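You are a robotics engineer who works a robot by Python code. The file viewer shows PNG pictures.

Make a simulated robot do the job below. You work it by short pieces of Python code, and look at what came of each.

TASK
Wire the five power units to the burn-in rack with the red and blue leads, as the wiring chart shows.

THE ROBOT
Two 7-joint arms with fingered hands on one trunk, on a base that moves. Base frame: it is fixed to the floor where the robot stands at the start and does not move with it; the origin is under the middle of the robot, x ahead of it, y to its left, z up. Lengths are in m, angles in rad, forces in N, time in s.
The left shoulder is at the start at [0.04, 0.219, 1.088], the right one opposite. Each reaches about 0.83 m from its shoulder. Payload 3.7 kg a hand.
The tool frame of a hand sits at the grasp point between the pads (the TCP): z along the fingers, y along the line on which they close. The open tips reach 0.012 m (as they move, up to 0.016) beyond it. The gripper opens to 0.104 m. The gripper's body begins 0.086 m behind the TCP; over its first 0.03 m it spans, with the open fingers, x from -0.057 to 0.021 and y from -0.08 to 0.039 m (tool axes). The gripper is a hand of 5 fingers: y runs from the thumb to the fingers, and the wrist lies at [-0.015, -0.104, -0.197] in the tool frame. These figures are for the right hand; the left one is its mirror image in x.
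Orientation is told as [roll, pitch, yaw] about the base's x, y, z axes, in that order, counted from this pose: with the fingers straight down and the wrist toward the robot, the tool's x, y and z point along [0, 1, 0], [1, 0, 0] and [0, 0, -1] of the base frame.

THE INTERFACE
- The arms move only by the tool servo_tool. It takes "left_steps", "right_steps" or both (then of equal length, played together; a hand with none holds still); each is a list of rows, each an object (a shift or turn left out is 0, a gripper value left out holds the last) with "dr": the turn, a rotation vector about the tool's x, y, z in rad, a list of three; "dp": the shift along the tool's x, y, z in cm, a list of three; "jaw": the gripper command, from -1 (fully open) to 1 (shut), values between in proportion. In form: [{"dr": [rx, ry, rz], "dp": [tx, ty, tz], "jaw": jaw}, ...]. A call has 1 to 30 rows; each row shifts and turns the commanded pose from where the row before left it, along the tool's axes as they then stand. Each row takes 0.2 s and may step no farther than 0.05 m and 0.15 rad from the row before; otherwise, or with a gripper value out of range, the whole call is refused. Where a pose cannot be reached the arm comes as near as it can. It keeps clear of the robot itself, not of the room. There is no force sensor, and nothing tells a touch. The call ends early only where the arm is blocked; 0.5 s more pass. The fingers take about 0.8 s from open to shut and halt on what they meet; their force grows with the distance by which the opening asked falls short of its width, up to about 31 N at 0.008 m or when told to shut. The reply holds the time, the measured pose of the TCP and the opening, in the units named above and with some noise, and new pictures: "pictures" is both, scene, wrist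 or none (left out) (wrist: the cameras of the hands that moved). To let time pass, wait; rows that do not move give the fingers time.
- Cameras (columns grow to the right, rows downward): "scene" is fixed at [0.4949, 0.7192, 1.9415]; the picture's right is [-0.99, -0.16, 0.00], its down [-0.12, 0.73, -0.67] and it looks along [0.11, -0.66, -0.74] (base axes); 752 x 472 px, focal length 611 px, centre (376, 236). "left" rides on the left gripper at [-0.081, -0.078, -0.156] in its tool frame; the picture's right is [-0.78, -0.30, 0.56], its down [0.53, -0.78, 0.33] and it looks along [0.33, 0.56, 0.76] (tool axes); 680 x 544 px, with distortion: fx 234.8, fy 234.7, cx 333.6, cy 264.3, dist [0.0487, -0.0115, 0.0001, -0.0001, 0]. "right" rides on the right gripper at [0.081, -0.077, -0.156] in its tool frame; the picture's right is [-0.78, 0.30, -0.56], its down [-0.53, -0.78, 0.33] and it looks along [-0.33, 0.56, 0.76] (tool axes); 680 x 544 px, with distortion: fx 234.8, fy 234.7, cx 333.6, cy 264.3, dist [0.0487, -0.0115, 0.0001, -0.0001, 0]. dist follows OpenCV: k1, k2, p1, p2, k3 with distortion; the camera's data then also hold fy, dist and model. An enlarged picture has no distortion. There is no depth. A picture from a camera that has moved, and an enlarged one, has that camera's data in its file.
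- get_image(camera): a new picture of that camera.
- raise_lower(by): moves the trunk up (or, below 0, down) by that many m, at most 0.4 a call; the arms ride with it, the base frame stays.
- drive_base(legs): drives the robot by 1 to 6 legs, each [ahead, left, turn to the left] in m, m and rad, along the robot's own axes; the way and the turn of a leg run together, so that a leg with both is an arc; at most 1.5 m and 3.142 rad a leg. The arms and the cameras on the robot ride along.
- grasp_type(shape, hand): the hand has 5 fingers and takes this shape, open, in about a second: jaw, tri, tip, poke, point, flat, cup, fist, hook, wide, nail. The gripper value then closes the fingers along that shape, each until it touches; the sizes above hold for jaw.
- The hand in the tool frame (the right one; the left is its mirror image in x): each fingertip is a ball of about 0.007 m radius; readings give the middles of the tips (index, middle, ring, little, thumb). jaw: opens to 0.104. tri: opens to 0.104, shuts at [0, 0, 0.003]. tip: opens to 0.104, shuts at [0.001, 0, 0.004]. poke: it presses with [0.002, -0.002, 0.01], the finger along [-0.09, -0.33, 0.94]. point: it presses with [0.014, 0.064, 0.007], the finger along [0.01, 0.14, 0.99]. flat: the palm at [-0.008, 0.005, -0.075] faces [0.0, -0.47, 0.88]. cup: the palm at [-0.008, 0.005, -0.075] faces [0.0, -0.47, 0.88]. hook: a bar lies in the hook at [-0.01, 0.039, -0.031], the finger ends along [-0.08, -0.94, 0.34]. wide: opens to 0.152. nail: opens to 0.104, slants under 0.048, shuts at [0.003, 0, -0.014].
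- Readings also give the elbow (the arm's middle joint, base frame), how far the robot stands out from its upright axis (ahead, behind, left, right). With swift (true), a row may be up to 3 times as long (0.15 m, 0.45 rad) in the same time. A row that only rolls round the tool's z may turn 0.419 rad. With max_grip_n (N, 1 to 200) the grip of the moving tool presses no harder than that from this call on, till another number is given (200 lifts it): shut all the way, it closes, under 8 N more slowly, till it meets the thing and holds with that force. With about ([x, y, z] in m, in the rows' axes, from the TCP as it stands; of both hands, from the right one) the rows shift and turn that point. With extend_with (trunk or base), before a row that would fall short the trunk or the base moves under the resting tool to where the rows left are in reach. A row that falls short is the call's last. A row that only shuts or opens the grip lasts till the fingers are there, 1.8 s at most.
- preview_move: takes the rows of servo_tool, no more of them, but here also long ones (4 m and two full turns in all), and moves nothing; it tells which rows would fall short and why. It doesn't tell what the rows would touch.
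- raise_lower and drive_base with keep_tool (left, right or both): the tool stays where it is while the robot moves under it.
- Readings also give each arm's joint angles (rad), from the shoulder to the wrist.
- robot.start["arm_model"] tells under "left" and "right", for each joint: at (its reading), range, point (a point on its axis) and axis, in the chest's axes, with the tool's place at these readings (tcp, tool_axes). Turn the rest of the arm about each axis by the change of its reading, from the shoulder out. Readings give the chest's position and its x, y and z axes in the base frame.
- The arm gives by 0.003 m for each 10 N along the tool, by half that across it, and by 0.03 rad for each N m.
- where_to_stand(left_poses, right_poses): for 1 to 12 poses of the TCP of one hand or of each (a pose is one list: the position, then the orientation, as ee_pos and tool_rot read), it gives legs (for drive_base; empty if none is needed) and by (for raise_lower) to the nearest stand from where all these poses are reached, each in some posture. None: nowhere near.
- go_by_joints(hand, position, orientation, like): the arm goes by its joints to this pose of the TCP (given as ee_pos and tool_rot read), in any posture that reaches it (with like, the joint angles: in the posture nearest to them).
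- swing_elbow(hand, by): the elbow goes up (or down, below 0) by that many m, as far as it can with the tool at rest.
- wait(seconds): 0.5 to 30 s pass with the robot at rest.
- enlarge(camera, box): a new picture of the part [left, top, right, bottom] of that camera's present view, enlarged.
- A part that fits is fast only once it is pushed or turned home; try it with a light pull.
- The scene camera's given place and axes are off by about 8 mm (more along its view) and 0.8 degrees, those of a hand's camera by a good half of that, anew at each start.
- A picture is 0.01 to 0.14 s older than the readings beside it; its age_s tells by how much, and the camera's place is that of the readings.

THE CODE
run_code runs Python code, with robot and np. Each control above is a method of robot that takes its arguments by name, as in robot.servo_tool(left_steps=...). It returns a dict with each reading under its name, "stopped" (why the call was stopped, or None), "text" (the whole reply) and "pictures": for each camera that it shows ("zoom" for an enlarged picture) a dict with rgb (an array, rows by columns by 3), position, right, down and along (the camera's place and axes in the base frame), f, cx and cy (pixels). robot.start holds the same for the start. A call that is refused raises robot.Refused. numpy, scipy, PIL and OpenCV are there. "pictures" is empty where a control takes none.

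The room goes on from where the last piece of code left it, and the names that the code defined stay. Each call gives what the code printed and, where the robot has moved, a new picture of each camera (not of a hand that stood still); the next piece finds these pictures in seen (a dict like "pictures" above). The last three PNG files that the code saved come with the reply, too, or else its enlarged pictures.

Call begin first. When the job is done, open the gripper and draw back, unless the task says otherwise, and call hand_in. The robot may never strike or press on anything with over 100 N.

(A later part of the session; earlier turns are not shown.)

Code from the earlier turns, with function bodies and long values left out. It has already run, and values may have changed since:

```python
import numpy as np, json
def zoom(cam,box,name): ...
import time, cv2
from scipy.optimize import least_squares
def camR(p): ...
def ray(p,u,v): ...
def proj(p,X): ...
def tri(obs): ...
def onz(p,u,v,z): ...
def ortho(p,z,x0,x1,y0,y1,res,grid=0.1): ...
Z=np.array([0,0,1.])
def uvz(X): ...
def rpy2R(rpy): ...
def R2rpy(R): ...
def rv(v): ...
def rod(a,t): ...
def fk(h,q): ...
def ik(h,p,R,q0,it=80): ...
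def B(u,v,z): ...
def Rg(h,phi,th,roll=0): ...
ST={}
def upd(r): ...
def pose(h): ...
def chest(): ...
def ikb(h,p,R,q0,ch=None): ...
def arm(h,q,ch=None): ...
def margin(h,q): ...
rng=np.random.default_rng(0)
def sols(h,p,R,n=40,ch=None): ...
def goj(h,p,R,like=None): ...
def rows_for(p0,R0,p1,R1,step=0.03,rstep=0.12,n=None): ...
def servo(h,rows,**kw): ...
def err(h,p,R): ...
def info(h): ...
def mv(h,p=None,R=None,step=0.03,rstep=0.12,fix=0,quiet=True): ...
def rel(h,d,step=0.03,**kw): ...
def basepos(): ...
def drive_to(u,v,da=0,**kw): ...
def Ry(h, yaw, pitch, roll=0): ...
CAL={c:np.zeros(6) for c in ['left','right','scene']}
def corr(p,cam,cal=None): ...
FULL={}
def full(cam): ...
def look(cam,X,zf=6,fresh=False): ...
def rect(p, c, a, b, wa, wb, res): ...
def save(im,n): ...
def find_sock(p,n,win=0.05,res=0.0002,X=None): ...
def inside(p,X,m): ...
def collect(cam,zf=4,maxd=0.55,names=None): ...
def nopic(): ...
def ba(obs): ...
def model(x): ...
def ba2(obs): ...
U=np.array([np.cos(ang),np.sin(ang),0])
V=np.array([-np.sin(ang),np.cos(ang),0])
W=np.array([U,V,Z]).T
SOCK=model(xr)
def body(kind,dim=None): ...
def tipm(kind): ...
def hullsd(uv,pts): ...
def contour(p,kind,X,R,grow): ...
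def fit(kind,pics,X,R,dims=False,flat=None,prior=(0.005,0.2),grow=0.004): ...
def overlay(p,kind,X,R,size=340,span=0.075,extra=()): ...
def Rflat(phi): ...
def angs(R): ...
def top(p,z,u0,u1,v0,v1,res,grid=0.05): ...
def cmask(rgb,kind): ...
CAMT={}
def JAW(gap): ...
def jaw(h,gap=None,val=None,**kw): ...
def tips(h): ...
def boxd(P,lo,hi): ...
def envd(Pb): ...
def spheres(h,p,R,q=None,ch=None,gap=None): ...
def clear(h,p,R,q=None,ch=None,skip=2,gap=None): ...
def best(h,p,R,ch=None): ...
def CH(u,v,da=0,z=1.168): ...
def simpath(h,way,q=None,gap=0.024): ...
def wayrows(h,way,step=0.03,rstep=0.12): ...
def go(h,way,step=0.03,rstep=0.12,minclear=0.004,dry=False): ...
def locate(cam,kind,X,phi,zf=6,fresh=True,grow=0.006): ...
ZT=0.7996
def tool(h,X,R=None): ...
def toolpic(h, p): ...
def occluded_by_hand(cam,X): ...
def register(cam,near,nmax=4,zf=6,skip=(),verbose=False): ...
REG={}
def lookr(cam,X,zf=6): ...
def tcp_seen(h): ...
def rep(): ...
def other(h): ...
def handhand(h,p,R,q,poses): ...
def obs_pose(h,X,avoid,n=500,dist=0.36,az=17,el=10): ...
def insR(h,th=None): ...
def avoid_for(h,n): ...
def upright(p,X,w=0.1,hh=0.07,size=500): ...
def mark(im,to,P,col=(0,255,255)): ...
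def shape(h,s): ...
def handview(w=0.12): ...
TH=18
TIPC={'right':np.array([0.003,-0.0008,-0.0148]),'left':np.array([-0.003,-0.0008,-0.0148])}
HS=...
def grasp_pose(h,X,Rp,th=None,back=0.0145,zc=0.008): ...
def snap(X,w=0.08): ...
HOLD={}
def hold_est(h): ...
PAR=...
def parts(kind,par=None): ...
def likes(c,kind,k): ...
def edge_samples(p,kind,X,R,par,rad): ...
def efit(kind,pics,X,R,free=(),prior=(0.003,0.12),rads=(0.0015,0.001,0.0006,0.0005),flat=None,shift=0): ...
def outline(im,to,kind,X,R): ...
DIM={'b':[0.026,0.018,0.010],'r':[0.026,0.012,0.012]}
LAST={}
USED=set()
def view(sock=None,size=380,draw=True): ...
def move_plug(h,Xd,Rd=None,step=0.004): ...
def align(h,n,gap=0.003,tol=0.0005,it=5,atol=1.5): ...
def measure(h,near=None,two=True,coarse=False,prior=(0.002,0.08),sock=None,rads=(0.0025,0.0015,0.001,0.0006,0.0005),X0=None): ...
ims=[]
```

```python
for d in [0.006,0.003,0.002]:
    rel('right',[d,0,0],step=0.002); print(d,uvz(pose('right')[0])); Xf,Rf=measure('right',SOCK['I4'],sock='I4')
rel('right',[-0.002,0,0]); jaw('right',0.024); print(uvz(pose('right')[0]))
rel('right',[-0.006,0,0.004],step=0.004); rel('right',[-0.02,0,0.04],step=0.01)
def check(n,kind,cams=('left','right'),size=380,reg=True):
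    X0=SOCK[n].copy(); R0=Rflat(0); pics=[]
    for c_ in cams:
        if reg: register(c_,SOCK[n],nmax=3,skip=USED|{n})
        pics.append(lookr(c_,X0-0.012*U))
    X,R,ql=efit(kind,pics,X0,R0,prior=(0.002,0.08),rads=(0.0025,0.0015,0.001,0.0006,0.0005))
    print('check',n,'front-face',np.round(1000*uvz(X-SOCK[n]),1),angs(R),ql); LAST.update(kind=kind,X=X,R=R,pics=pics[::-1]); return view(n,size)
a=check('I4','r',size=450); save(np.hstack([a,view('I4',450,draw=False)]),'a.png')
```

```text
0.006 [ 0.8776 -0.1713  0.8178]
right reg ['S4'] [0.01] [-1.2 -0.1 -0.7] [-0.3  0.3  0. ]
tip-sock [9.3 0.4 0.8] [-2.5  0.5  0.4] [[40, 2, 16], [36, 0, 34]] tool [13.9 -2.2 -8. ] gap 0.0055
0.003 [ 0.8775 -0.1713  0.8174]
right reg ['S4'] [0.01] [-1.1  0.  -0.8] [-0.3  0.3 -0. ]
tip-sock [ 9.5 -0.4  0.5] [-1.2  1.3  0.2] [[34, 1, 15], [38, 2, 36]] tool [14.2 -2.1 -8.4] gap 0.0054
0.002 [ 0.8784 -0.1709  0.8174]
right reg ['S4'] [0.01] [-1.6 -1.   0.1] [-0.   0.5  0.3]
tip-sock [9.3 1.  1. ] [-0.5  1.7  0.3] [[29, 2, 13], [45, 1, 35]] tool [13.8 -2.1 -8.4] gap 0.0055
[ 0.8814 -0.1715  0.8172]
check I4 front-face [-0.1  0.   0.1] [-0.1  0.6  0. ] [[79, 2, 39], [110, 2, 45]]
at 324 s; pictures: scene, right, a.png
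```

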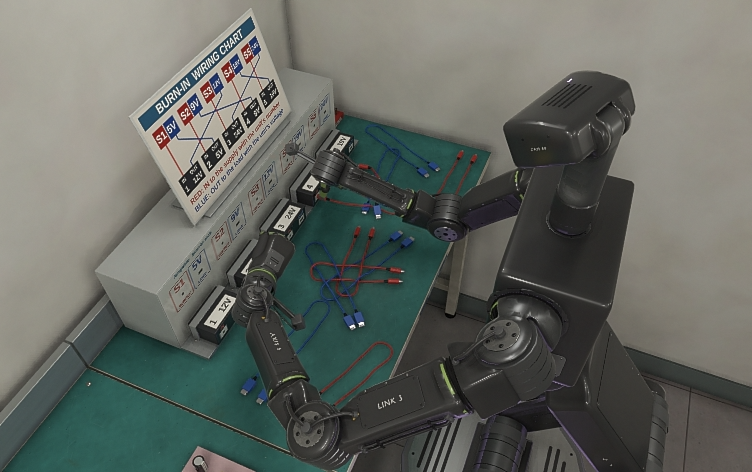

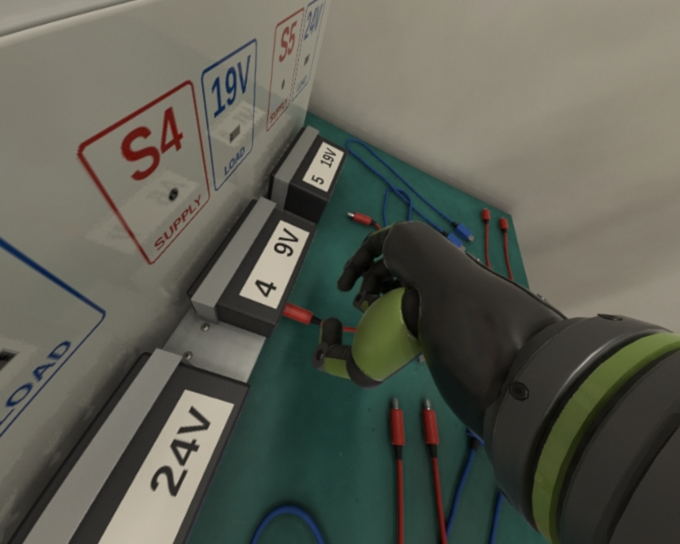

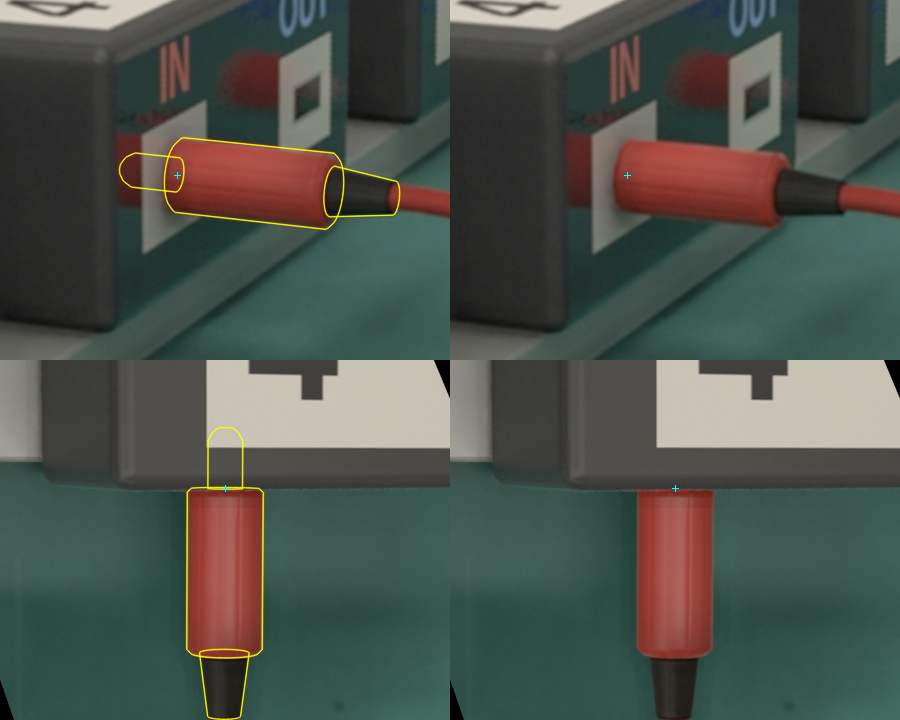

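```python
USED.add('I4')
def find_corner(p,X,su,sv,win=0.014,res=0.0001):
    # the label lies toward (su*U, sv*V) from the corner X
    im=rect(p,X,sv*V,su*U,win,win,res).astype(float).min(2); n=im.shape[0]
    if (im==0).mean()>0.02 and not inside(p,X,60): return None
    hi,lo=np.percentile(im,92),np.percentile(im,30)
    if hi<1.5*lo+15: return None
    m=im>(hi+lo)/2; k,lab,stt,cen=cv2.connectedComponentsWithStats(m.astype(np.uint8))
    c=[i for i in range(1,k) if stt[i,0]+stt[i,2]==n and stt[i,1]+stt[i,3]==n and stt[i,0]>8 and stt[i,1]>8]
    if not c: return None
    i=max(c,key=lambda i:stt[i,4]); x,y=stt[i,:2]
    if x>n-30 or y>n-30: return None
    def edge(M,a,b):
        es=[]
        for r in range(b+10,min(n,b+40)):
            row=M[r,max(0,a-8):a+14]; j=np.argmax(row>(hi+lo)/2)
            if j==0: return None
            es.append(max(0,a-8)+j-1+((hi+lo)/2-row[j-1])/(row[j]-row[j-1]))
        return np.mean(es) if np.std(es)<1.0 else None
    ex,ey=edge(im,x,y),edge(im.T,y,x)
    if ex is None or ey is None: return None
    return proj(p,X+sv*V*(ex-(n-1)/2)*res+su*U*(ey-(n-1)/2)*res)[0]
pr=lookr('right',SOCK['I4']+0.02*U-0.03*V+0.02*Z,3); save(top(pr,0.85,0.87,0.97,-0.27,-0.13,0.00025,0.01),'a.png')
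```

```text
at 324 s; pictures: a.png
```

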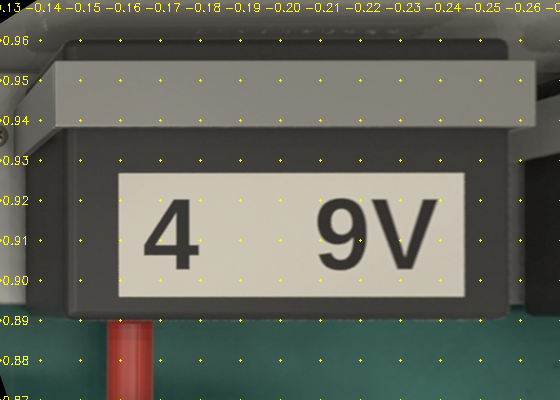

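```python
def corners(i,u1,u2,a,z):
    vc=uvz((SOCK['I%d'%i]+SOCK['O%d'%i])/2)[1]
    return {'C%d%s'%(i,nm):(B(u,vc+s*a,z),su,-s) for nm,u,su,s in[('a',u1,1,1),('b',u1,1,-1),('c',u2,-1,1),('d',u2,-1,-1)]}
obs=[]
for cam,us in [('right',[4,5]),('left',[2,3,4])]:
    register(cam,SOCK['O4'],nmax=5,skip=USED,verbose=True)
    for i in us:
        for n,(X,su,sv) in corners(i,0.896,0.926,0.042,0.8545).items():
            if not inside(FULL[cam],X,10): continue
            z=lookr(cam,X); uv=find_corner(z,X,su,sv)
            if uv is not None: obs.append((cam,i,n,ray(z,*uv)))
def res(x): return np.concatenate([np.cross(corners(i,*x)[n][0]-o,d) for cam,i,n,(o,d) in obs])*1000
s=least_squares(res,[0.896,0.926,0.042,0.8545],x_scale=0.001,loss='soft_l1',f_scale=0.1); print(s.x,[(o[0],o[2]) for o in obs],np.round(np.linalg.norm(s.fun.reshape(-1,3),axis=1),2)); nopic()
```

```text
right reg ['L4', 'S4', 'S5', 'L5'] [0.11 0.03 0.01 0.03] [-0.4 -1.3  0.4] [-1.9 -0.7 -0.2]
left reg ['O4', 'I5', 'L4', 'S4', 'O5', 'S5', 'L5'] [0.02 0.12 0.05 0.02 0.46 0.02 0.05] [ 0.8  1.3 -0.6] [ 1.  -0.1 -0.7]
[0.8958 0.9259 0.0421 0.8547] [('right', 'C4a'), ('right', 'C4b'), ('right', 'C4c'), ('right', 'C4d'), ('right', 'C5a'), ('right', 'C5b'), ('right', 'C5c'), ('right', 'C5d'), ('left', 'C2a'), ('left', 'C2b'), ('left', 'C2c'), ('left', 'C2d'), ('left', 'C3a'), ('left', 'C3b'), ('left', 'C3c'), ('left', 'C3d'), ('left', 'C4a'), ('left', 'C4d')] [0.13 0.03 0.19 0.06 0.13 0.14 0.13 0.1  0.12 0.09 0.16 0.22 0.08 0.15 0.24 0.1  0.1  0.02]
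at 324 s; pictures: a.png
```

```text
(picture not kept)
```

```python
CORN={}
for i in range(1,6): CORN.update(corners(i,0.8958,0.9259,0.0421,0.8547))
def register(cam,near,nmax=5,zf=5,skip=None,verbose=False,maxz=5):
    skip=USED if skip is None else skip; p=full(cam); cand=[]; PT={**SOCK,**{n:c_[0] for n,c_ in CORN.items()}}
    for n,X in PT.items():
        d=X-p['position']; dn=d/np.linalg.norm(d)
        if n in skip or not inside(p,X,12) or (dn@U<0.16 if n in SOCK else dn[2]>-0.2) or dn@p['along']<0.5 or occluded_by_hand(cam,X): continue
        cand.append((np.linalg.norm(X-near),n))
    cand.sort(); zs=[]; obs=[]
    for _,n in cand[:24]:
        z=next((z for z in zs if inside(z,PT[n],60)),None)
        if z is None:
            spread=np.ptp([PT[o[0]]@V for o in obs]) if obs else 0
            if (len(obs)>=nmax and spread>0.1) or len(zs)>=maxz: continue
            z=look(cam,PT[n],zf); zs.append(z)
        uv=find_sock(z,n,win=0.036) if n in SOCK else find_corner(z,*CORN[n])
        if uv is not None: obs.append((n,z,uv))
    R=camR(p); D=[R.T@ray(z,*uv)[1] for n,z,uv in obs]
    def res(d,sep=False):
        o=[np.cross(rv(d[3:]).T@(R.T@(PT[n]-p['position'])-d[:3]),D[i])/0.0001 for i,(n,_,_) in enumerate(obs)]
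        if sep: return np.array([np.linalg.norm(x)*0.1 for x in o])
        o=[x*np.sqrt(np.log1p(x@x/k2)*k2/(x@x+1e-12)) for x in o]
        return np.concatenate(o+[d[:3]/0.0012,d[3:]/(0.0015 if cam!='scene' else 0.0001)])
    d=np.zeros(6)
    for k2 in (400,4): d=least_squares(res,d,x_scale=0.001).x
    rr=res(d,True)
    if verbose or (rr<0.3).sum()<3: print(cam,'reg',[o[0] for o in obs],np.round(rr,2),np.round(W.T@R@d[:3]*1000,1),np.round(d[3:]*1000,1))
    REG[cam]=d; FULL[cam]=corr(p,cam,CAL[cam]+d); return FULL[cam]
def locate2(h,kind,X,phi,reg=True,grow=0.006,size=380):
    X=X.copy(); X[2]=ZT+DIM[kind][2]/2
    if reg: register(h,X,nmax=3,maxz=3)
    else: full(h); REG[h]=np.zeros(6)
    p=lookr(h,X-0.012*Rflat(phi)[:,0]); X1,R1,ql=fit(kind,[p],X,Rflat(phi),flat=X[2],grow=grow)
    X2,R2,ql=efit(kind,[p],X1,R1,flat=X[2],rads=(0.001,0.0006)); print('located',uvz(X2),angs(R2),ql)
    a,to=upright(p,X2-0.012*R2[:,0],0.11,0.088,size); outline(a,to,kind,X2,R2); return X2,R2,a
def approach(h,kind,X,phi,via=(),hz=0.045,th=None):
    gp,gR=grasp_pose(h,X,Rflat(phi),th)
    jaw(h,DIM[kind][1]+0.011)
    go(h,list(via)+[(gp+hz*Z,gR)])
    return locate2(h,kind,X,phi)
def grab(h,kind,X,Rp,zc=0.0075,back=0.0145,th=None,F=20,lift=0.03):
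    gp,gR=grasp_pose(h,X,Rp,th,back=back,zc=zc); ps,Rs=tcp_seen(h)
    servo(h,rows_for(ps,Rs,gp+0.012*Z,gR,0.01,0.08))
    X,Rp,a=locate2(h,kind,X,angs(Rp)[0],grow=0.003)
    gp,gR=grasp_pose(h,X,Rp,th,back=back,zc=zc); ps,Rs=tcp_seen(h)
    servo(h,rows_for(ps,Rs,gp+0.006*Z,gR,0.004,0.05)+rows_for(gp+0.006*Z,gR,gp,gR,0.003))
    z0=pose(h)[0][2]; jaw(h,val=1.0,max_grip_n=5); g0=ST[h+'_finger_gap']
    rel(h,[0,0,0.012],step=0.006); servo(h,[{'jaw':1.0}]*2,max_grip_n=F); rel(h,[0,0,lift-0.012],step=0.008)
    print('grab z',round(z0,4),'want',round(gp[2],4),'gap',g0,ST[h+'_finger_gap'])
    HOLD[h]=(kind,gR.T@(X-gp)+gR.T@Z*0.001,gR.T@Rflat(angs(Rp)[0]))
    measure(h,two=False,prior=(0.0012,0.04)); return np.hstack([a,view()])
register('right',SOCK['I4'],verbose=True)
go('right',[(B(0.78,-0.2,0.92),Rg('right',30,TH))])
Xp,Rp,a=approach('right','b',B(0.764,-0.189,0),98,via=[(B(0.76,-0.2,0.9),Rg('right',98,TH))]); save(a,'a.png')
```

```text
right reg ['C4a', 'C4c', 'C4b', 'C3b', 'C4d', 'C3d', 'C5a'] [0.04 0.03 0.02 0.05 0.04 0.06 0.05] [-0.3 -1.1 -0.1] [-0.5  0.   0.5]
right uvz [ 0.7808 -0.2001  0.9182] q [ 0.44  0.29 -0.11  1.99 -0.16 -1.86  1.14] m 0.14 elb [ 0.45 -0.21  0.9 ] gap 0.0239
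right uvz [ 0.7674 -0.2011  0.8372] q [ 0.29  0.53  0.09  1.7   0.88 -1.38  0.01] m 0.62 elb [ 0.4  -0.28  0.92] gap 0.0282
located [ 0.7647 -0.1892  0.8032] [97.6 -2.3 -2. ] [[88, 37, 28]]
at 330 s; pictures: scene, right, a.png
```

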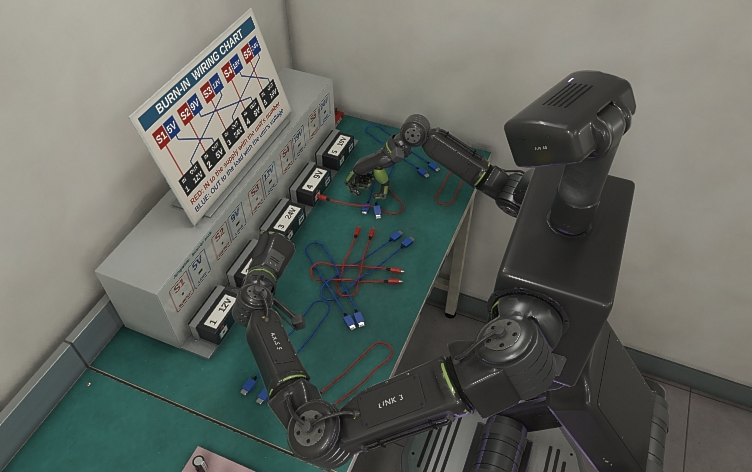

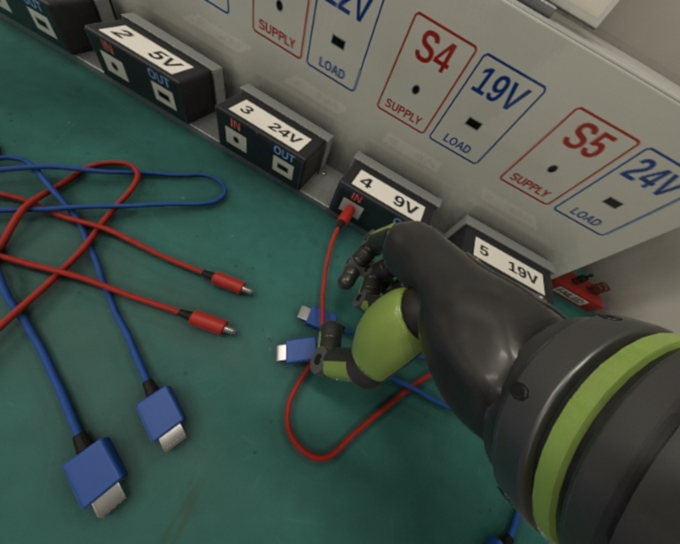

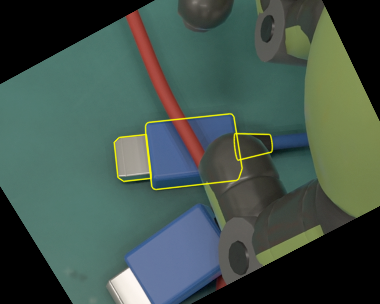

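```python
def survey(cams,u0=0.53,u1=0.97,v0=-0.58,v1=0.45,res=0.001,zf=None):
    out=[]
    for c_ in cams:
        p=full(c_)
        if c_=='scene': p=look('scene',B((u0+u1)/2,(v0+v1)/2,.8),zf or max(1,min(6,1.2/(v1-v0))))
        elif zf: p=look(c_,B((u0+u1)/2,(v0+v1)/2,.8),zf)
        out.append(top(p,ZT+0.004,u0,u1,v0,v1,res))
    return np.vstack(out)
go('right',[(pose('right')[0]+0.06*Z,pose('right')[1]),(B(0.74,-0.42,0.98),Ry('right',0,5))])
save(survey(['right'],0.56,0.92,-0.52,-0.05,0.0006,zf=1.6),'a.png')
```

```text
right uvz [ 0.7369 -0.4213  0.9811] q [ 0.34  0.91  0.38  1.65  0.96 -1.52 -0.16] m 0.49 elb [ 0.38 -0.37  1.  ] gap 0.0282
at 333 s; pictures: scene, right, a.png
```

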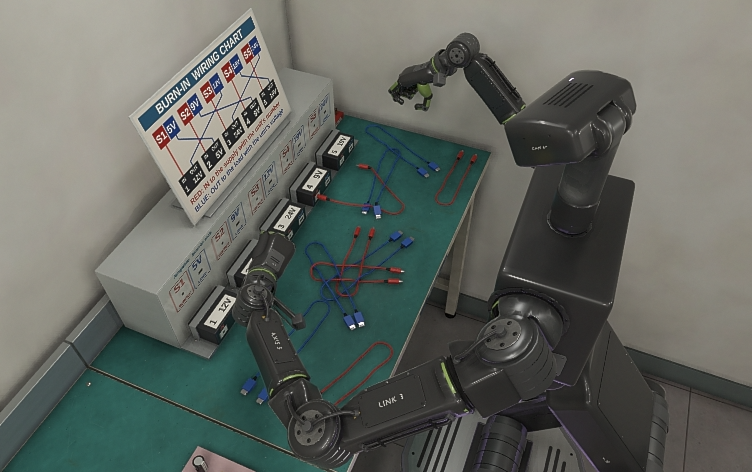

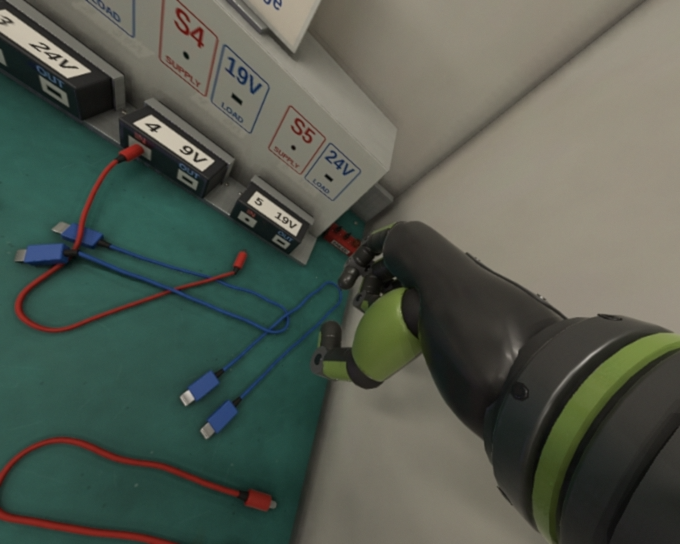

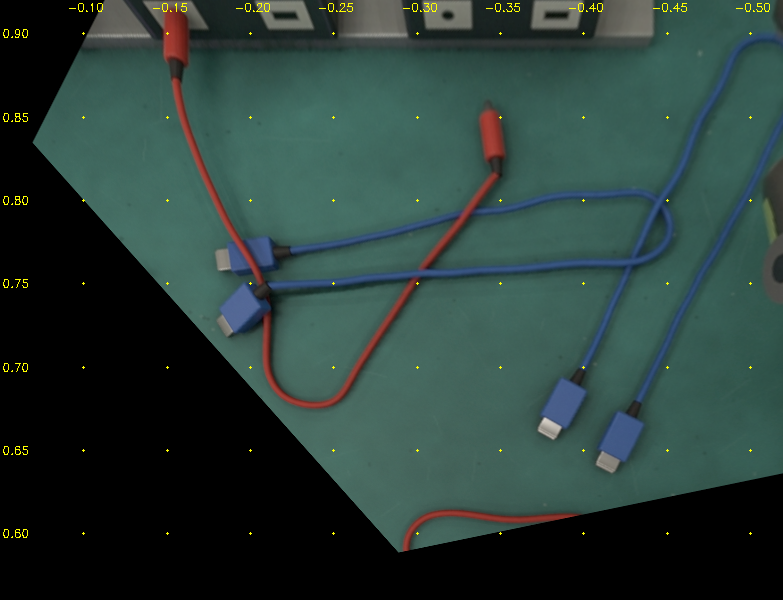

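```python
HSN=HS.copy()
HST=HS.copy(); HST[:6]=[[0,.02,.004,.007],[0,-.02,.003,.007],[0.001,-.026,-.016,.009],[0.003,-.035,-.05,.012],[0.001,.024,-.008,.007],[0.004,.033,-.032,.010]]
TIPN=dict(TIPC); TIPT={'right':np.array([0.0003,-0.0005,0.0035]),'left':np.array([-0.0003,-0.0005,0.0035])}
def use(h,s):
    global HS
    if ST[h+'_shape']!=s: shape(h,s)
    TIPC[h]=(TIPN if s=='nail' else TIPT)[h]; HS=HSN if s=='nail' else HST
use('right','tip'); jaw('right',0.028)
X=B(0.7265,-0.1895,0.806); gp,gR=grasp_pose('right',X,Rflat(130),15)
go('right',[(gp+0.12*Z,gR),(gp+0.05*Z,gR)])
def locate3(h,kind,X,R,prior=(0.004,0.25),size=380,coarse=True):
    o=other(h); register(h,X,nmax=3,maxz=3); register(o,X,nmax=3,maxz=3)
    pics=[lookr(c_,X-0.012*R[:,0]) for c_ in (h,o)]
    if coarse: X,R,ql=fit(kind,pics,X,R,prior=prior,grow=0.005)
    X,R,ql=efit(kind,pics,X,R,prior=prior); print('located',uvz(X),angs(R),ql); LAST.update(kind=kind,X=X,R=R,pics=pics); return X,R
Xp,Rp=locate3('right','b',X,Rflat(130)); save(np.hstack([view(size=450),view(size=450,draw=False)]),'a.png')
```

```text
right uvz [ 0.7392 -0.2026  0.8601] q [ 0.41  0.64 -0.    1.57  1.21 -1.57 -0.47] m 0.43 elb [ 0.42 -0.31  0.95] gap 0.0294
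located [ 0.7274 -0.189   0.8043] [122.4 -23.   -1.7] [[105, 10, 0], [123, 10, 21]]
at 339 s; pictures: scene, right, a.png
```

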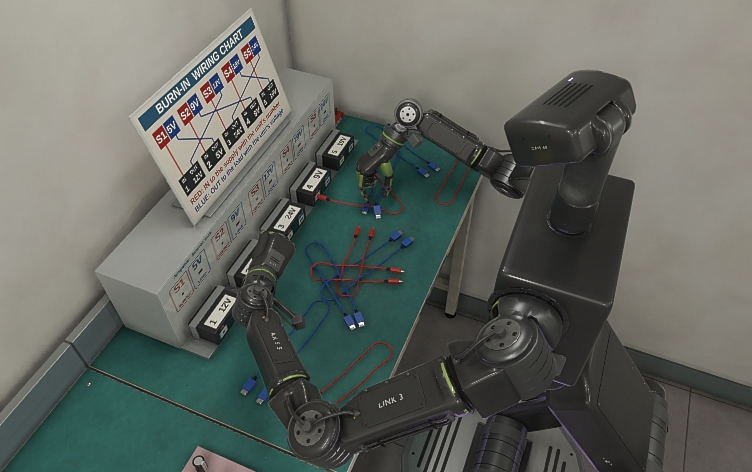

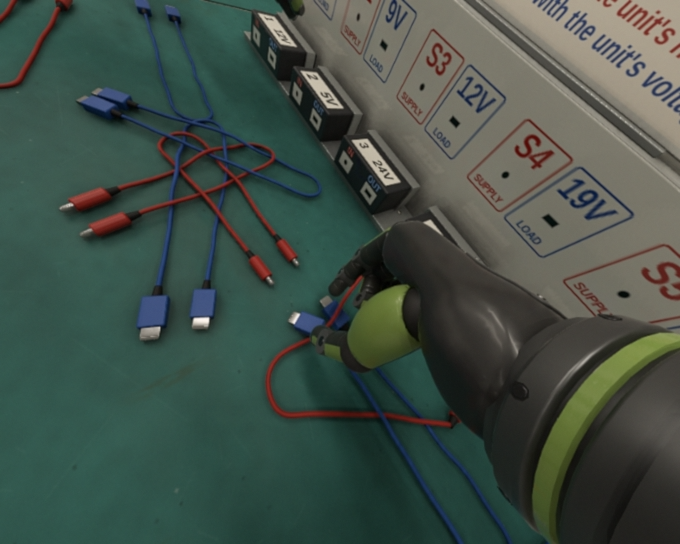

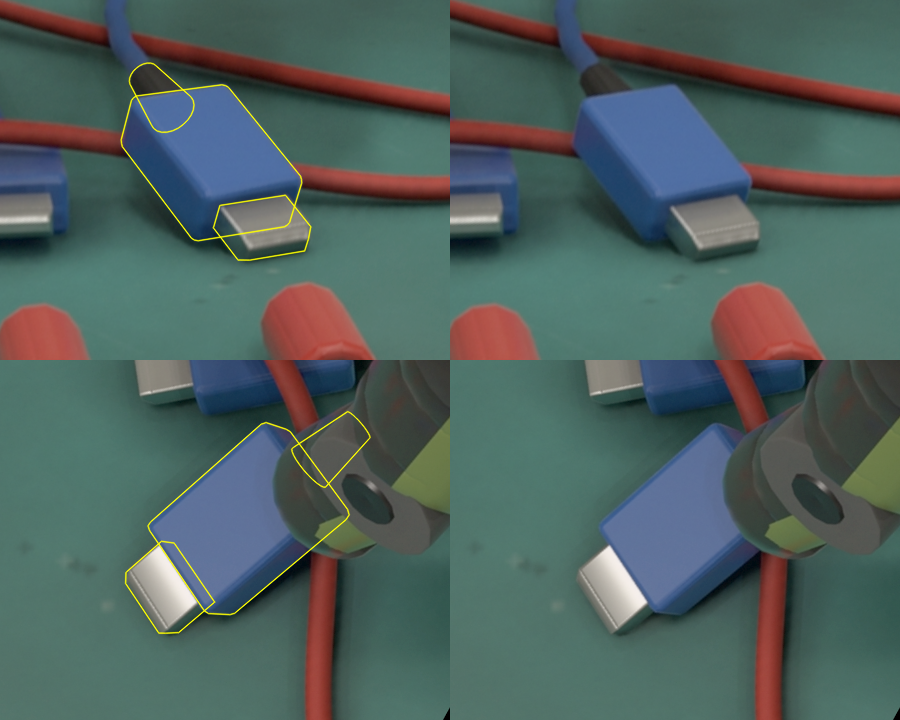

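```python
h='right'; jaw(h,0.0235)
gR=Rg(h,122.4,2); c_=Xp-0.0135*Rp[:,0]; c_[2]=0.8115; c_=c_-0.0008*gR[:,1]; gp=c_-gR@TIPC[h]
register(h,Xp,nmax=3,maxz=3); ps,Rs=tcp_seen(h); servo(h,rows_for(ps,Rs,gp+0.012*Z,gR,0.01,0.08))
register(h,Xp,nmax=3,maxz=3); ps,Rs=tcp_seen(h); print(uvz(ps-gp)); servo(h,rows_for(ps,Rs,gp+0.008*Z,gR,0.004,0.05)+rows_for(gp+0.008*Z,gR,gp,gR,0.003))
Xp,Rp=locate3(h,'b',Xp,Rp,coarse=False,prior=(0.002,0.1)); print(uvz(tcp_seen(h)[0]-gp)); ims=[view(size=380,draw=False)]
ps,Rs=tcp_seen(h); HOLD[h]=('b',Rs.T@(Xp-ps),Rs.T@Rp)
jaw(h,val=1.0,max_grip_n=5); print(ST[h+'_finger_gap']); rel(h,[0,0,0.015],step=0.005); measure(h); ims.append(view(draw=False))
servo(h,[{'jaw':1.0}]*2,max_grip_n=15); measure(h); ims.append(view())
save(np.hstack(ims),'a.png')
```

```text
[ 0.0006 -0.0002  0.0125]
located [ 0.7271 -0.189   0.8047] [121.5 -20.8  -4.1] [[116, 22, 28], [97, 12, 20]]
[ 0.0006  0.0004 -0.0006]
0.0126
plug [ 0.7242 -0.1901  0.8202] [125.  -17.5  -5. ] [[61, 30, 38], [91, 15, 3]] tool [13.3 -2.9  9.7] gap 0.0125
plug [ 0.7246 -0.1905  0.8204] [125.8 -17.8  -3.8] [[54, 39, 36], [82, 15, 0]] tool [12.9 -2.8  9.4] gap 0.0121
at 345 s; pictures: scene, right, a.png
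```

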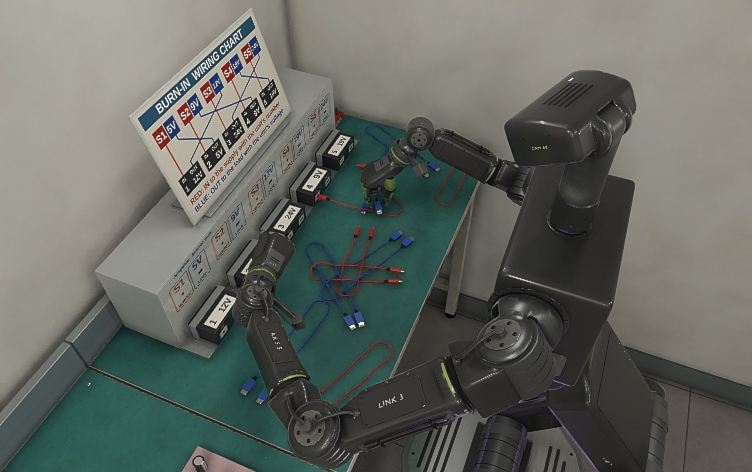

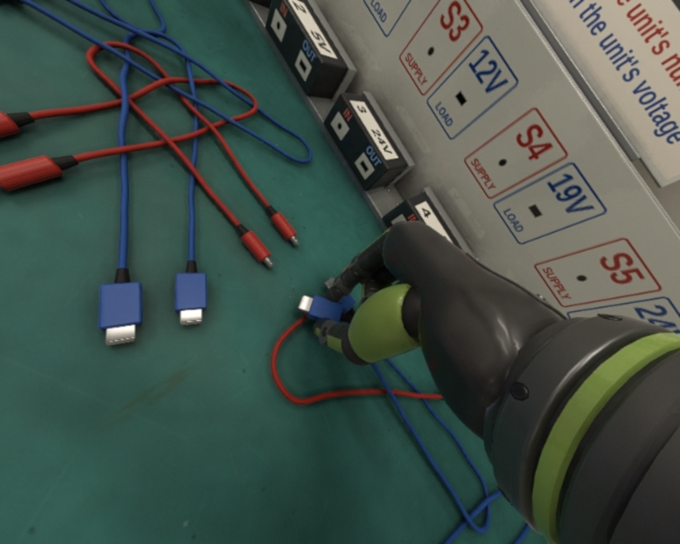

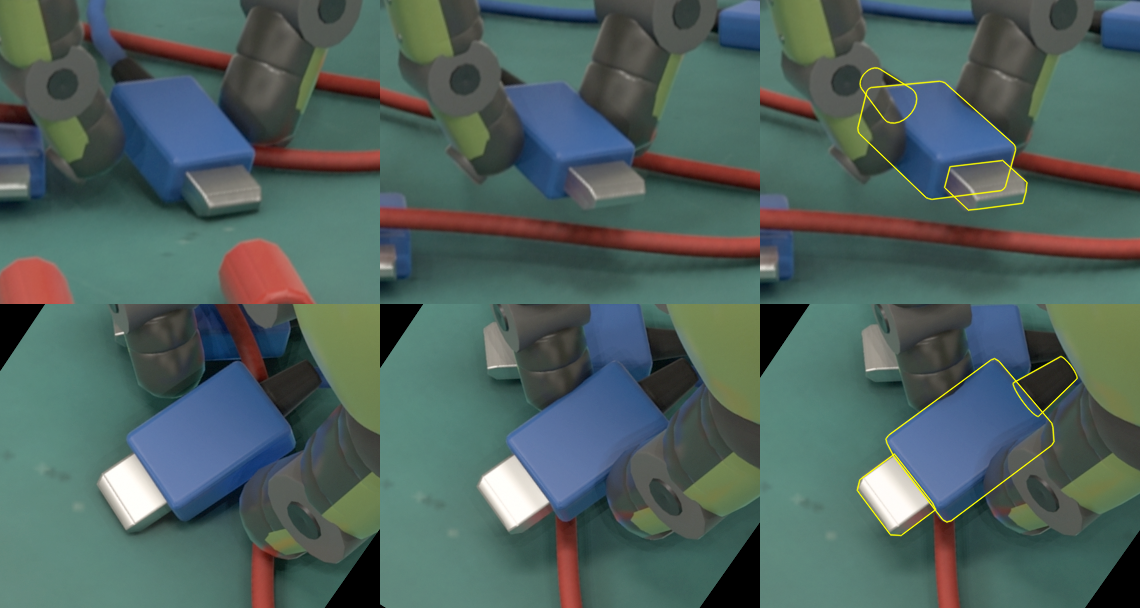

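```python
def hand_for(h,Xd,Rd):
    kind,Xt,Rt=HOLD[h]
    if kind=='r':   # a round plug: keep the pinch level
        a=Rt[:,0]; y=np.array([0,1.,0])-a[1]*a; y/=np.linalg.norm(y); y=-y if h=='right' else y; Rt=np.array([a,y,np.cross(a,y)]).T
    R=Rd@Rt.T; return Xd-R@Xt,R
def obs_pose(h,X,avoid,n=3500,dist=0.40,az=15,el=12,rackc=0.07):
    sg=1 if h=='left' else -1; q0=np.array(ST[h+'_joint angles']); out=[]
    for i in range(n):
        d=rng.uniform(.28,.6); a=np.radians(rng.uniform(10,26)); e=np.radians(rng.uniform(-2,30))
        cp=X+d*(np.cos(e)*(sg*V*np.cos(a)-U*np.sin(a))+np.sin(e)*Z)
        px,py=rng.uniform(390,560),rng.uniform(130,420)
        if h=='right': px=667-px
        dc=np.array([(px-333.6)/235,(py-264.3)/235,1]); dc/=np.linalg.norm(dc); dt=CAMT[h][1]@dc; dw=(X-cp)/d
        ax=np.cross(dt,dw); Ra=rod(ax/np.linalg.norm(ax),np.arccos(dt@dw)); R=rod(dw,rng.uniform(-np.pi,np.pi))@Ra
        p=cp-R@CAMT[h][0]
        if np.trace(R.T@Ry(h,-55*sg,45))<1+2*np.cos(1.4): continue
        P,r=spheres(h,p,R,gap=0.01); dd=envd(P)-r[:,None]
        if dd[:,0].min()<0.06 or dd[:,1].min()<0.05 or dd[:,2].min()<rackc or dd[:,3:].min()<0.05: continue
        if OBST and min((np.linalg.norm(P[:,None]-np.array(OBST)[None],axis=2)-r[:,None]).min(),9)<0.025: continue
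        if handhand(h,p,R,None,avoid)<0.05: continue
        out.append((abs(d-dist)*5+abs(np.degrees(a)-az)/5+abs(np.degrees(e)-el)/15+np.hypot(dc[0],dc[1]),p,R))
    out.sort(key=lambda o:o[0]); res_=[]
    for cost,p,R in out[:50]:
        q,e=ikb(h,p,R,q0)
        if e>1e-3 or margin(h,q)<0.15 or q[3]<0.55 or clear(h,p,R,q,skip=14)[0]<0.05 or handhand(h,p,R,q,avoid)<0.05: continue
        res_.append((cost+0.15*np.abs(q-q0).sum(),p,R,q))
    res_.sort(key=lambda o:o[0]); return res_
OBST=[]
def place_obs(h,n,**kw):
    o=other(h); av=[(*pose(h),np.array(ST[h+'_joint angles']))]
    for du,dz in[(0,0),(-.07,.04)]:
        p,R=hand_for(h,SOCK[n]+du*U+dz*Z,Rflat(0)); av.append((p,R,best(h,p,R)[1]))
    for cost,p,R,q in obs_pose(o,SOCK[n]-0.01*U,av,**kw)[:8]:
        for way in ([(p,R)],[(pose(o)[0]-0.05*U+0.04*Z,pose(o)[1]),(p-0.05*U+0.04*Z,R),(p,R)]):
            c_,mm,ee,_=simpath(o,way)
            if c_[0]>0.035 and ee<0.002 and mm>0.08:
                cp=p+R@CAMT[o][0]; d=uvz(cp-SOCK[n]); print('observer',uvz(cp),'az %.0f'%np.degrees(np.arctan2(-d[0],abs(d[1]))),round(cost,2)); go(o,way); return True
    print('no observer pose'); return False
h='right'; rel(h,[0,0,0.06],step=0.015); place_obs(h,'O3')
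way=[hand_for(h,B(0.77,-0.15,0.885),Rflat(60)),hand_for(h,SOCK['O3']-0.06*U+0.035*Z,Rflat(0)),hand_for(h,SOCK['O3']-0.035*U,Rflat(0))]
print(simpath(h,way)); print(best(h,*way[-1]))
```

```text
observer [0.7896 0.2854 0.8998] az 15 1.16
left uvz [0.869  0.1295 0.9493] q [ 0.94  0.45 -0.9   1.06 -0.73  1.04  0.48] m 0.85 elb [0.54 0.44 1.01] gap 0.0135
((0.033, 4, 'table'), np.float64(0.04), np.float64(0.0001), array([ 0.6125, -0.1339, -0.2515,  1.361 , -0.6346, -1.8401,  1.8256]))
(np.float64(0.22862601318832998), array([ 1.2522,  0.3908, -1.5528,  1.3602,  0.7634, -1.7785,  2.7378]))
at 348 s; pictures: scene, right, left
```

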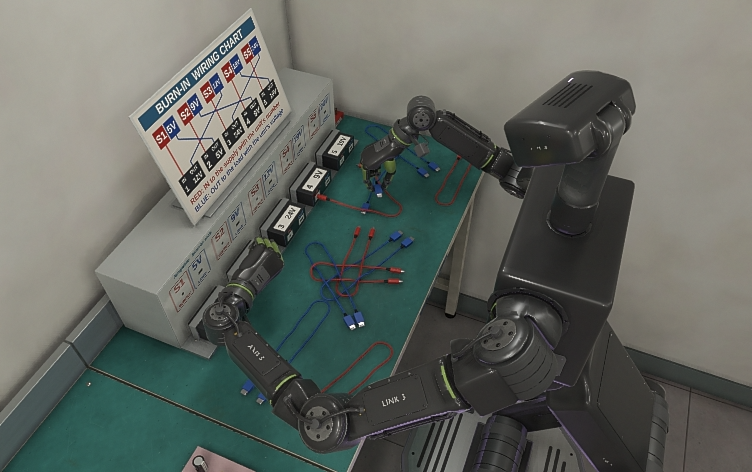

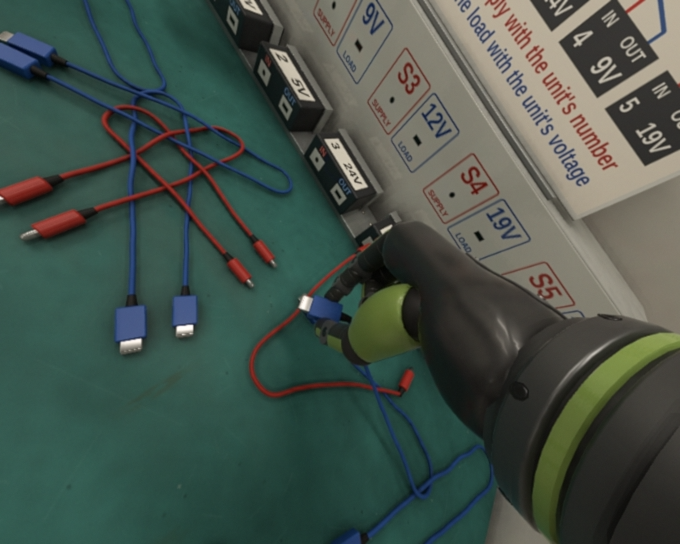

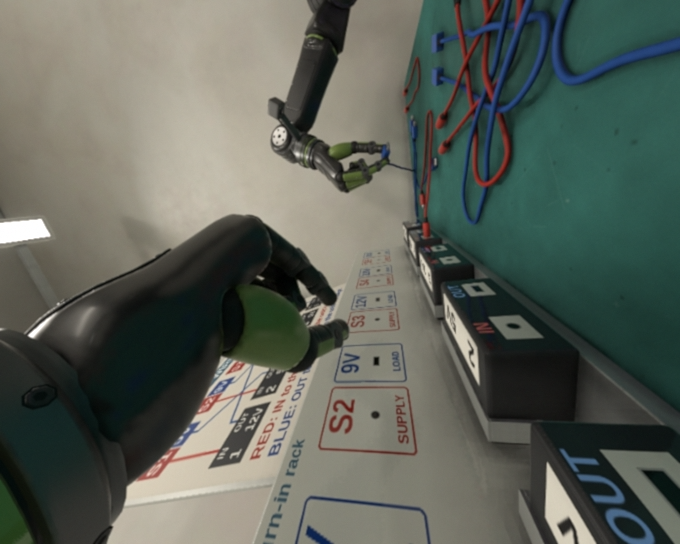

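```python
go(h,way,step=0.02,rstep=0.1)
measure(h,SOCK['O3'],sock='O3',coarse=True); ims=[view('O3',400)]
align(h,'O3',gap=0.012,it=1); print(align(h,'O3')); info(h); ims+=[view('O3',400),view('O3',400,draw=False)]; save(np.hstack(ims),'a.png')
```

```text
right uvz [ 0.8392 -0.0806  0.8342] q [ 0.66 -0.02 -0.41  1.36 -0.45 -1.92  1.94] m 0.09 elb [ 0.51 -0.1   0.93] gap 0.0112
tip-sock [-25.4  -0.2  -0.7] [-1.3 -1.1  3.6] [[71, 37, 46], [46, 37, 36]] tool [13.1 -2.6 10. ] gap 0.0112
tip-sock [-11.8   0.4  -0.8] [ 1.6  0.3 -0.4] [[72, 27, 42], [57, 21, 41]] tool [12.9 -3.3 10.1] gap 0.0111
tip-sock [-2.9 -0.7 -0.4] [ 0.1 -0.4  0.2] [[69, 21, 46], [55, 21, 41]] tool [12.9 -3.3  9.9] gap 0.0111
tip-sock [-4.1 -0.   0.5] [ 0.2 -0.3  0.2] [[66, 37, 45], [45, 17, 36]] tool [12.8 -3.3 10.1] gap 0.0111
tip-sock [-2.7  0.3 -0.5] [ 0.2 -0.4  0.2] [[68, 14, 41], [52, 22, 41]] tool [12.9 -3.3 10. ] gap 0.0111
True
right uvz [ 0.8608 -0.0822  0.8346] q [ 0.73 -0.03 -0.46  1.22 -0.45 -1.87  1.98] m 0.14 elb [ 0.52 -0.1   0.95] gap 0.0111
at 357 s; pictures: scene, right, a.png
```

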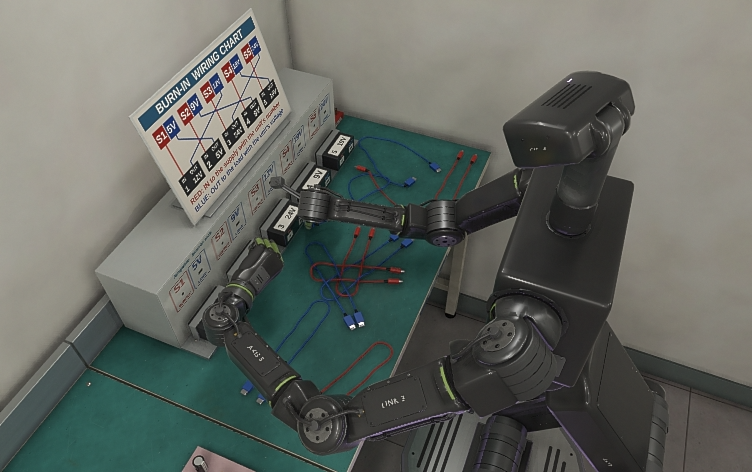

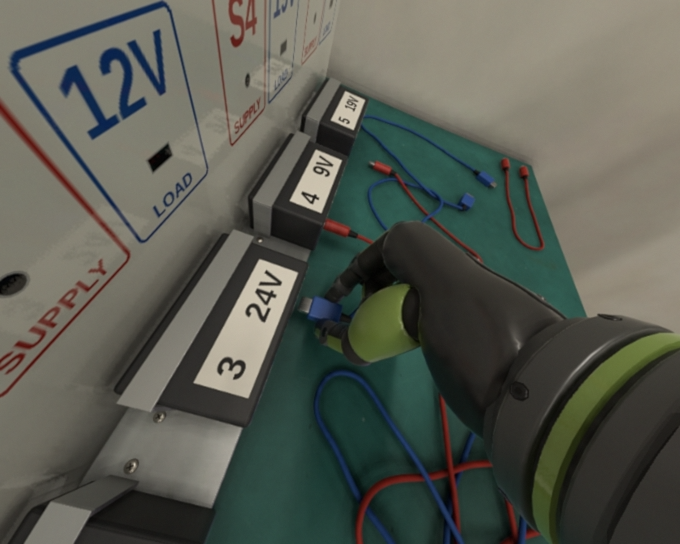

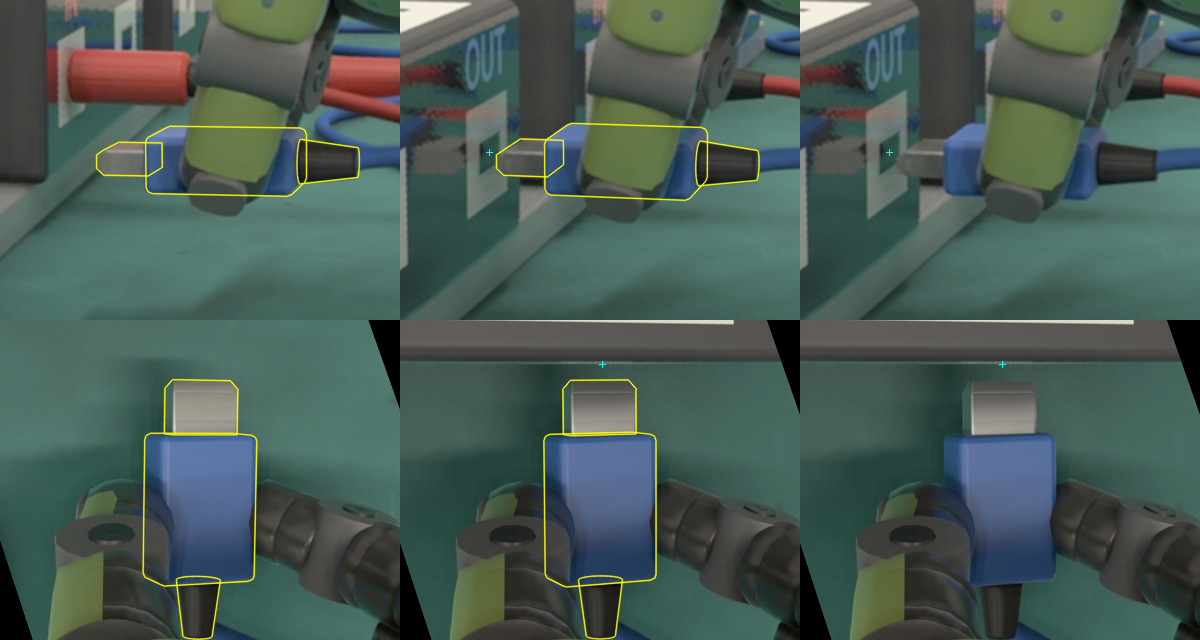

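```python
def depth(n): return (LAST['X']-SOCK[n])@U+PAR[LAST['kind']][3]
def push(h,n,steps=(0.005,0.003,0.003,0.003,0.003,0.003,0.002),maxlag=0.0095):
    d0=depth(n); cmd=0; t0=HOLD[h][1].copy()
    for s in steps:
        rel(h,[s,0,0],step=0.002); cmd+=s; measure(h,SOCK[n],sock=n); d=depth(n); lag=cmd-(d-d0); a=angs(LAST['R'])
        if d>0.0089:
            rel(h,[0.002,0,0],step=0.002); measure(h,SOCK[n],sock=n); print('home; lag',round(lag*1000,1)); return True
        if lag>maxlag or (d<0.002 and lag>0.005) or np.abs(a[:2]).max()>9 or np.linalg.norm(HOLD[h][1]-t0)>0.006:
            print('JAM; lag',round(lag*1000,1)); return False
    return False
servo(h,[{'jaw':1.0}]*2,max_grip_n=20); rel(h,[0,0,0.0003]); measure(h,SOCK['O3'],sock='O3')
ok=push(h,'O3'); print(ok); save(np.hstack([view('O3',400),view('O3',400,draw=False)]),'a.png')
```

```text
tip-sock [-2.5  0.  -0.5] [-0.  -0.3  0.5] [[65, 17, 45], [49, 19, 39]] tool [12.9 -3.2 10. ] gap 0.0104
tip-sock [1.7 0.3 0.1] [1.1 0.9 0.3] [[69, 6, 35], [56, 16, 41]] tool [12.6 -3.4  9.6] gap 0.0103
tip-sock [3.  0.7 0.1] [ 4.8  0.5 -0.1] [[65, 1, 34], [58, 16, 44]] tool [11.7 -3.7  9.5] gap 0.0099
tip-sock [4.  0.5 0.1] [5.2 0.2 0.9] [[66, 0, 42], [57, 8, 43]] tool [11.4 -3.2  9.5] gap 0.0097
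tip-sock [5.  0.6 0.1] [7.2 1.4 1. ] [[58, 8, 38], [59, 9, 50]] tool [11.  -3.6  9.1] gap 0.0097
tip-sock [8.9 0.5 0.1] [4.7 0.6 2.1] [[51, 2, 37], [60, 0, 44]] tool [11.3 -2.8  9.1] gap 0.0096
tip-sock [9.4 0.1 0.1] [0.1 0.4 2.1] [[53, 1, 28], [57, 0, 38]] tool [10.8 -2.4  8.9] gap 0.0097
tip-sock [9.5 0.1 0.1] [0.2 0.3 2.4] [[33, 1, 20], [55, 0, 38]] tool [ 8.5 -2.4  8. ] gap 0.0097
home; lag 8.1
True
at 364 s; pictures: scene, right, a.png
```

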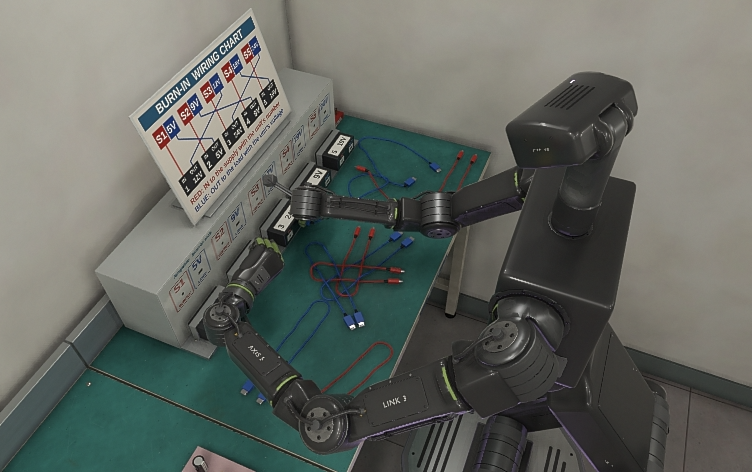

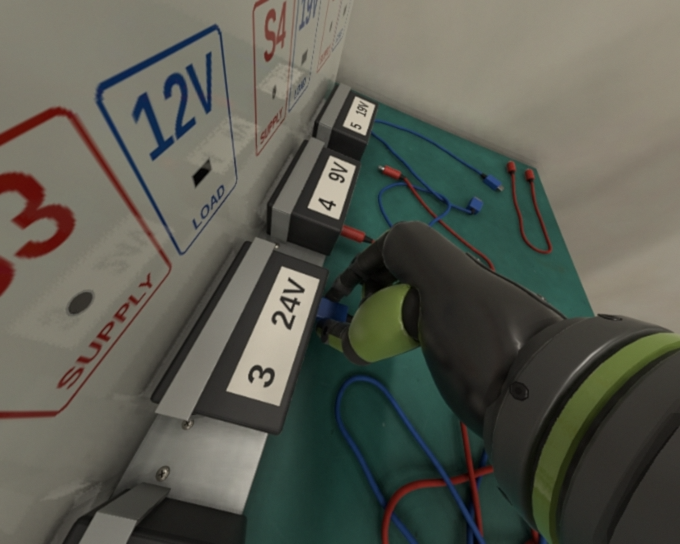

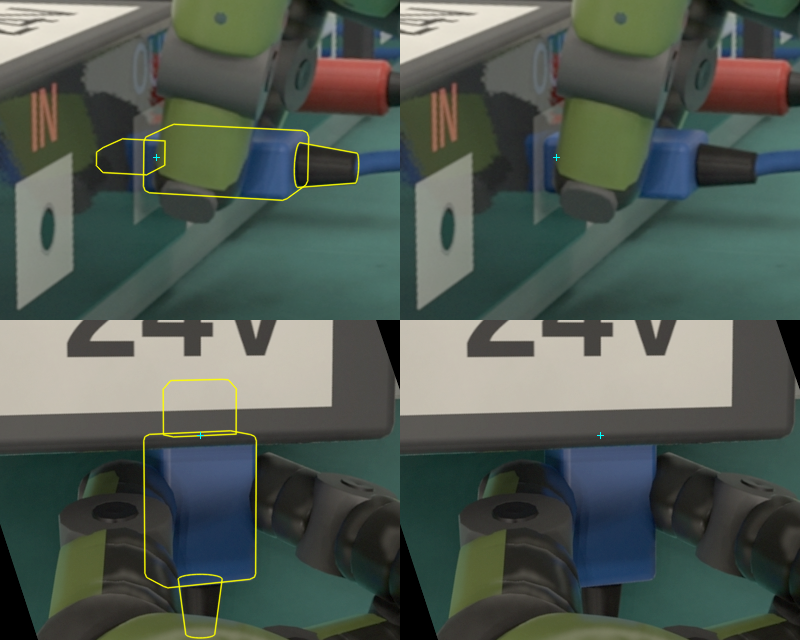

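```python
def release(h,n,back=0.003):
    kind=HOLD[h][0]; rel(h,[-back,0,0]); jaw(h,DIM[kind][1]+0.011)
    rel(h,[-0.006,0,0.004],step=0.004); rel(h,[-0.03,0,0.05],step=0.012); USED.add(n); del HOLD[h]
    a=check(n,kind,cams=(other(h),h),size=380); return np.hstack([a,view(n,380,draw=False)])
save(release(h,'O3'),'a.png')
go('right',[(B(0.78,-0.25,0.96),Rg('right',30,15)),(B(0.76,-0.42,0.98),Ry('right',0,5))])
save(survey(['right'],0.56,0.92,-0.52,-0.05,0.0006,zf=1.5),'b.png')
```

```text
check O3 front-face [-0.   0.1  0.1] [0.1 0.1 2.1] [[111, 1, 35], [131, 3, 46]]
right uvz [ 0.7597 -0.4216  0.9808] q [ 0.44  0.89  0.29  1.57  0.91 -1.51 -0.17] m 0.50 elb [ 0.4  -0.37  1.  ] gap 0.0304
at 372 s; pictures: scene, right, a.png, b.png
```

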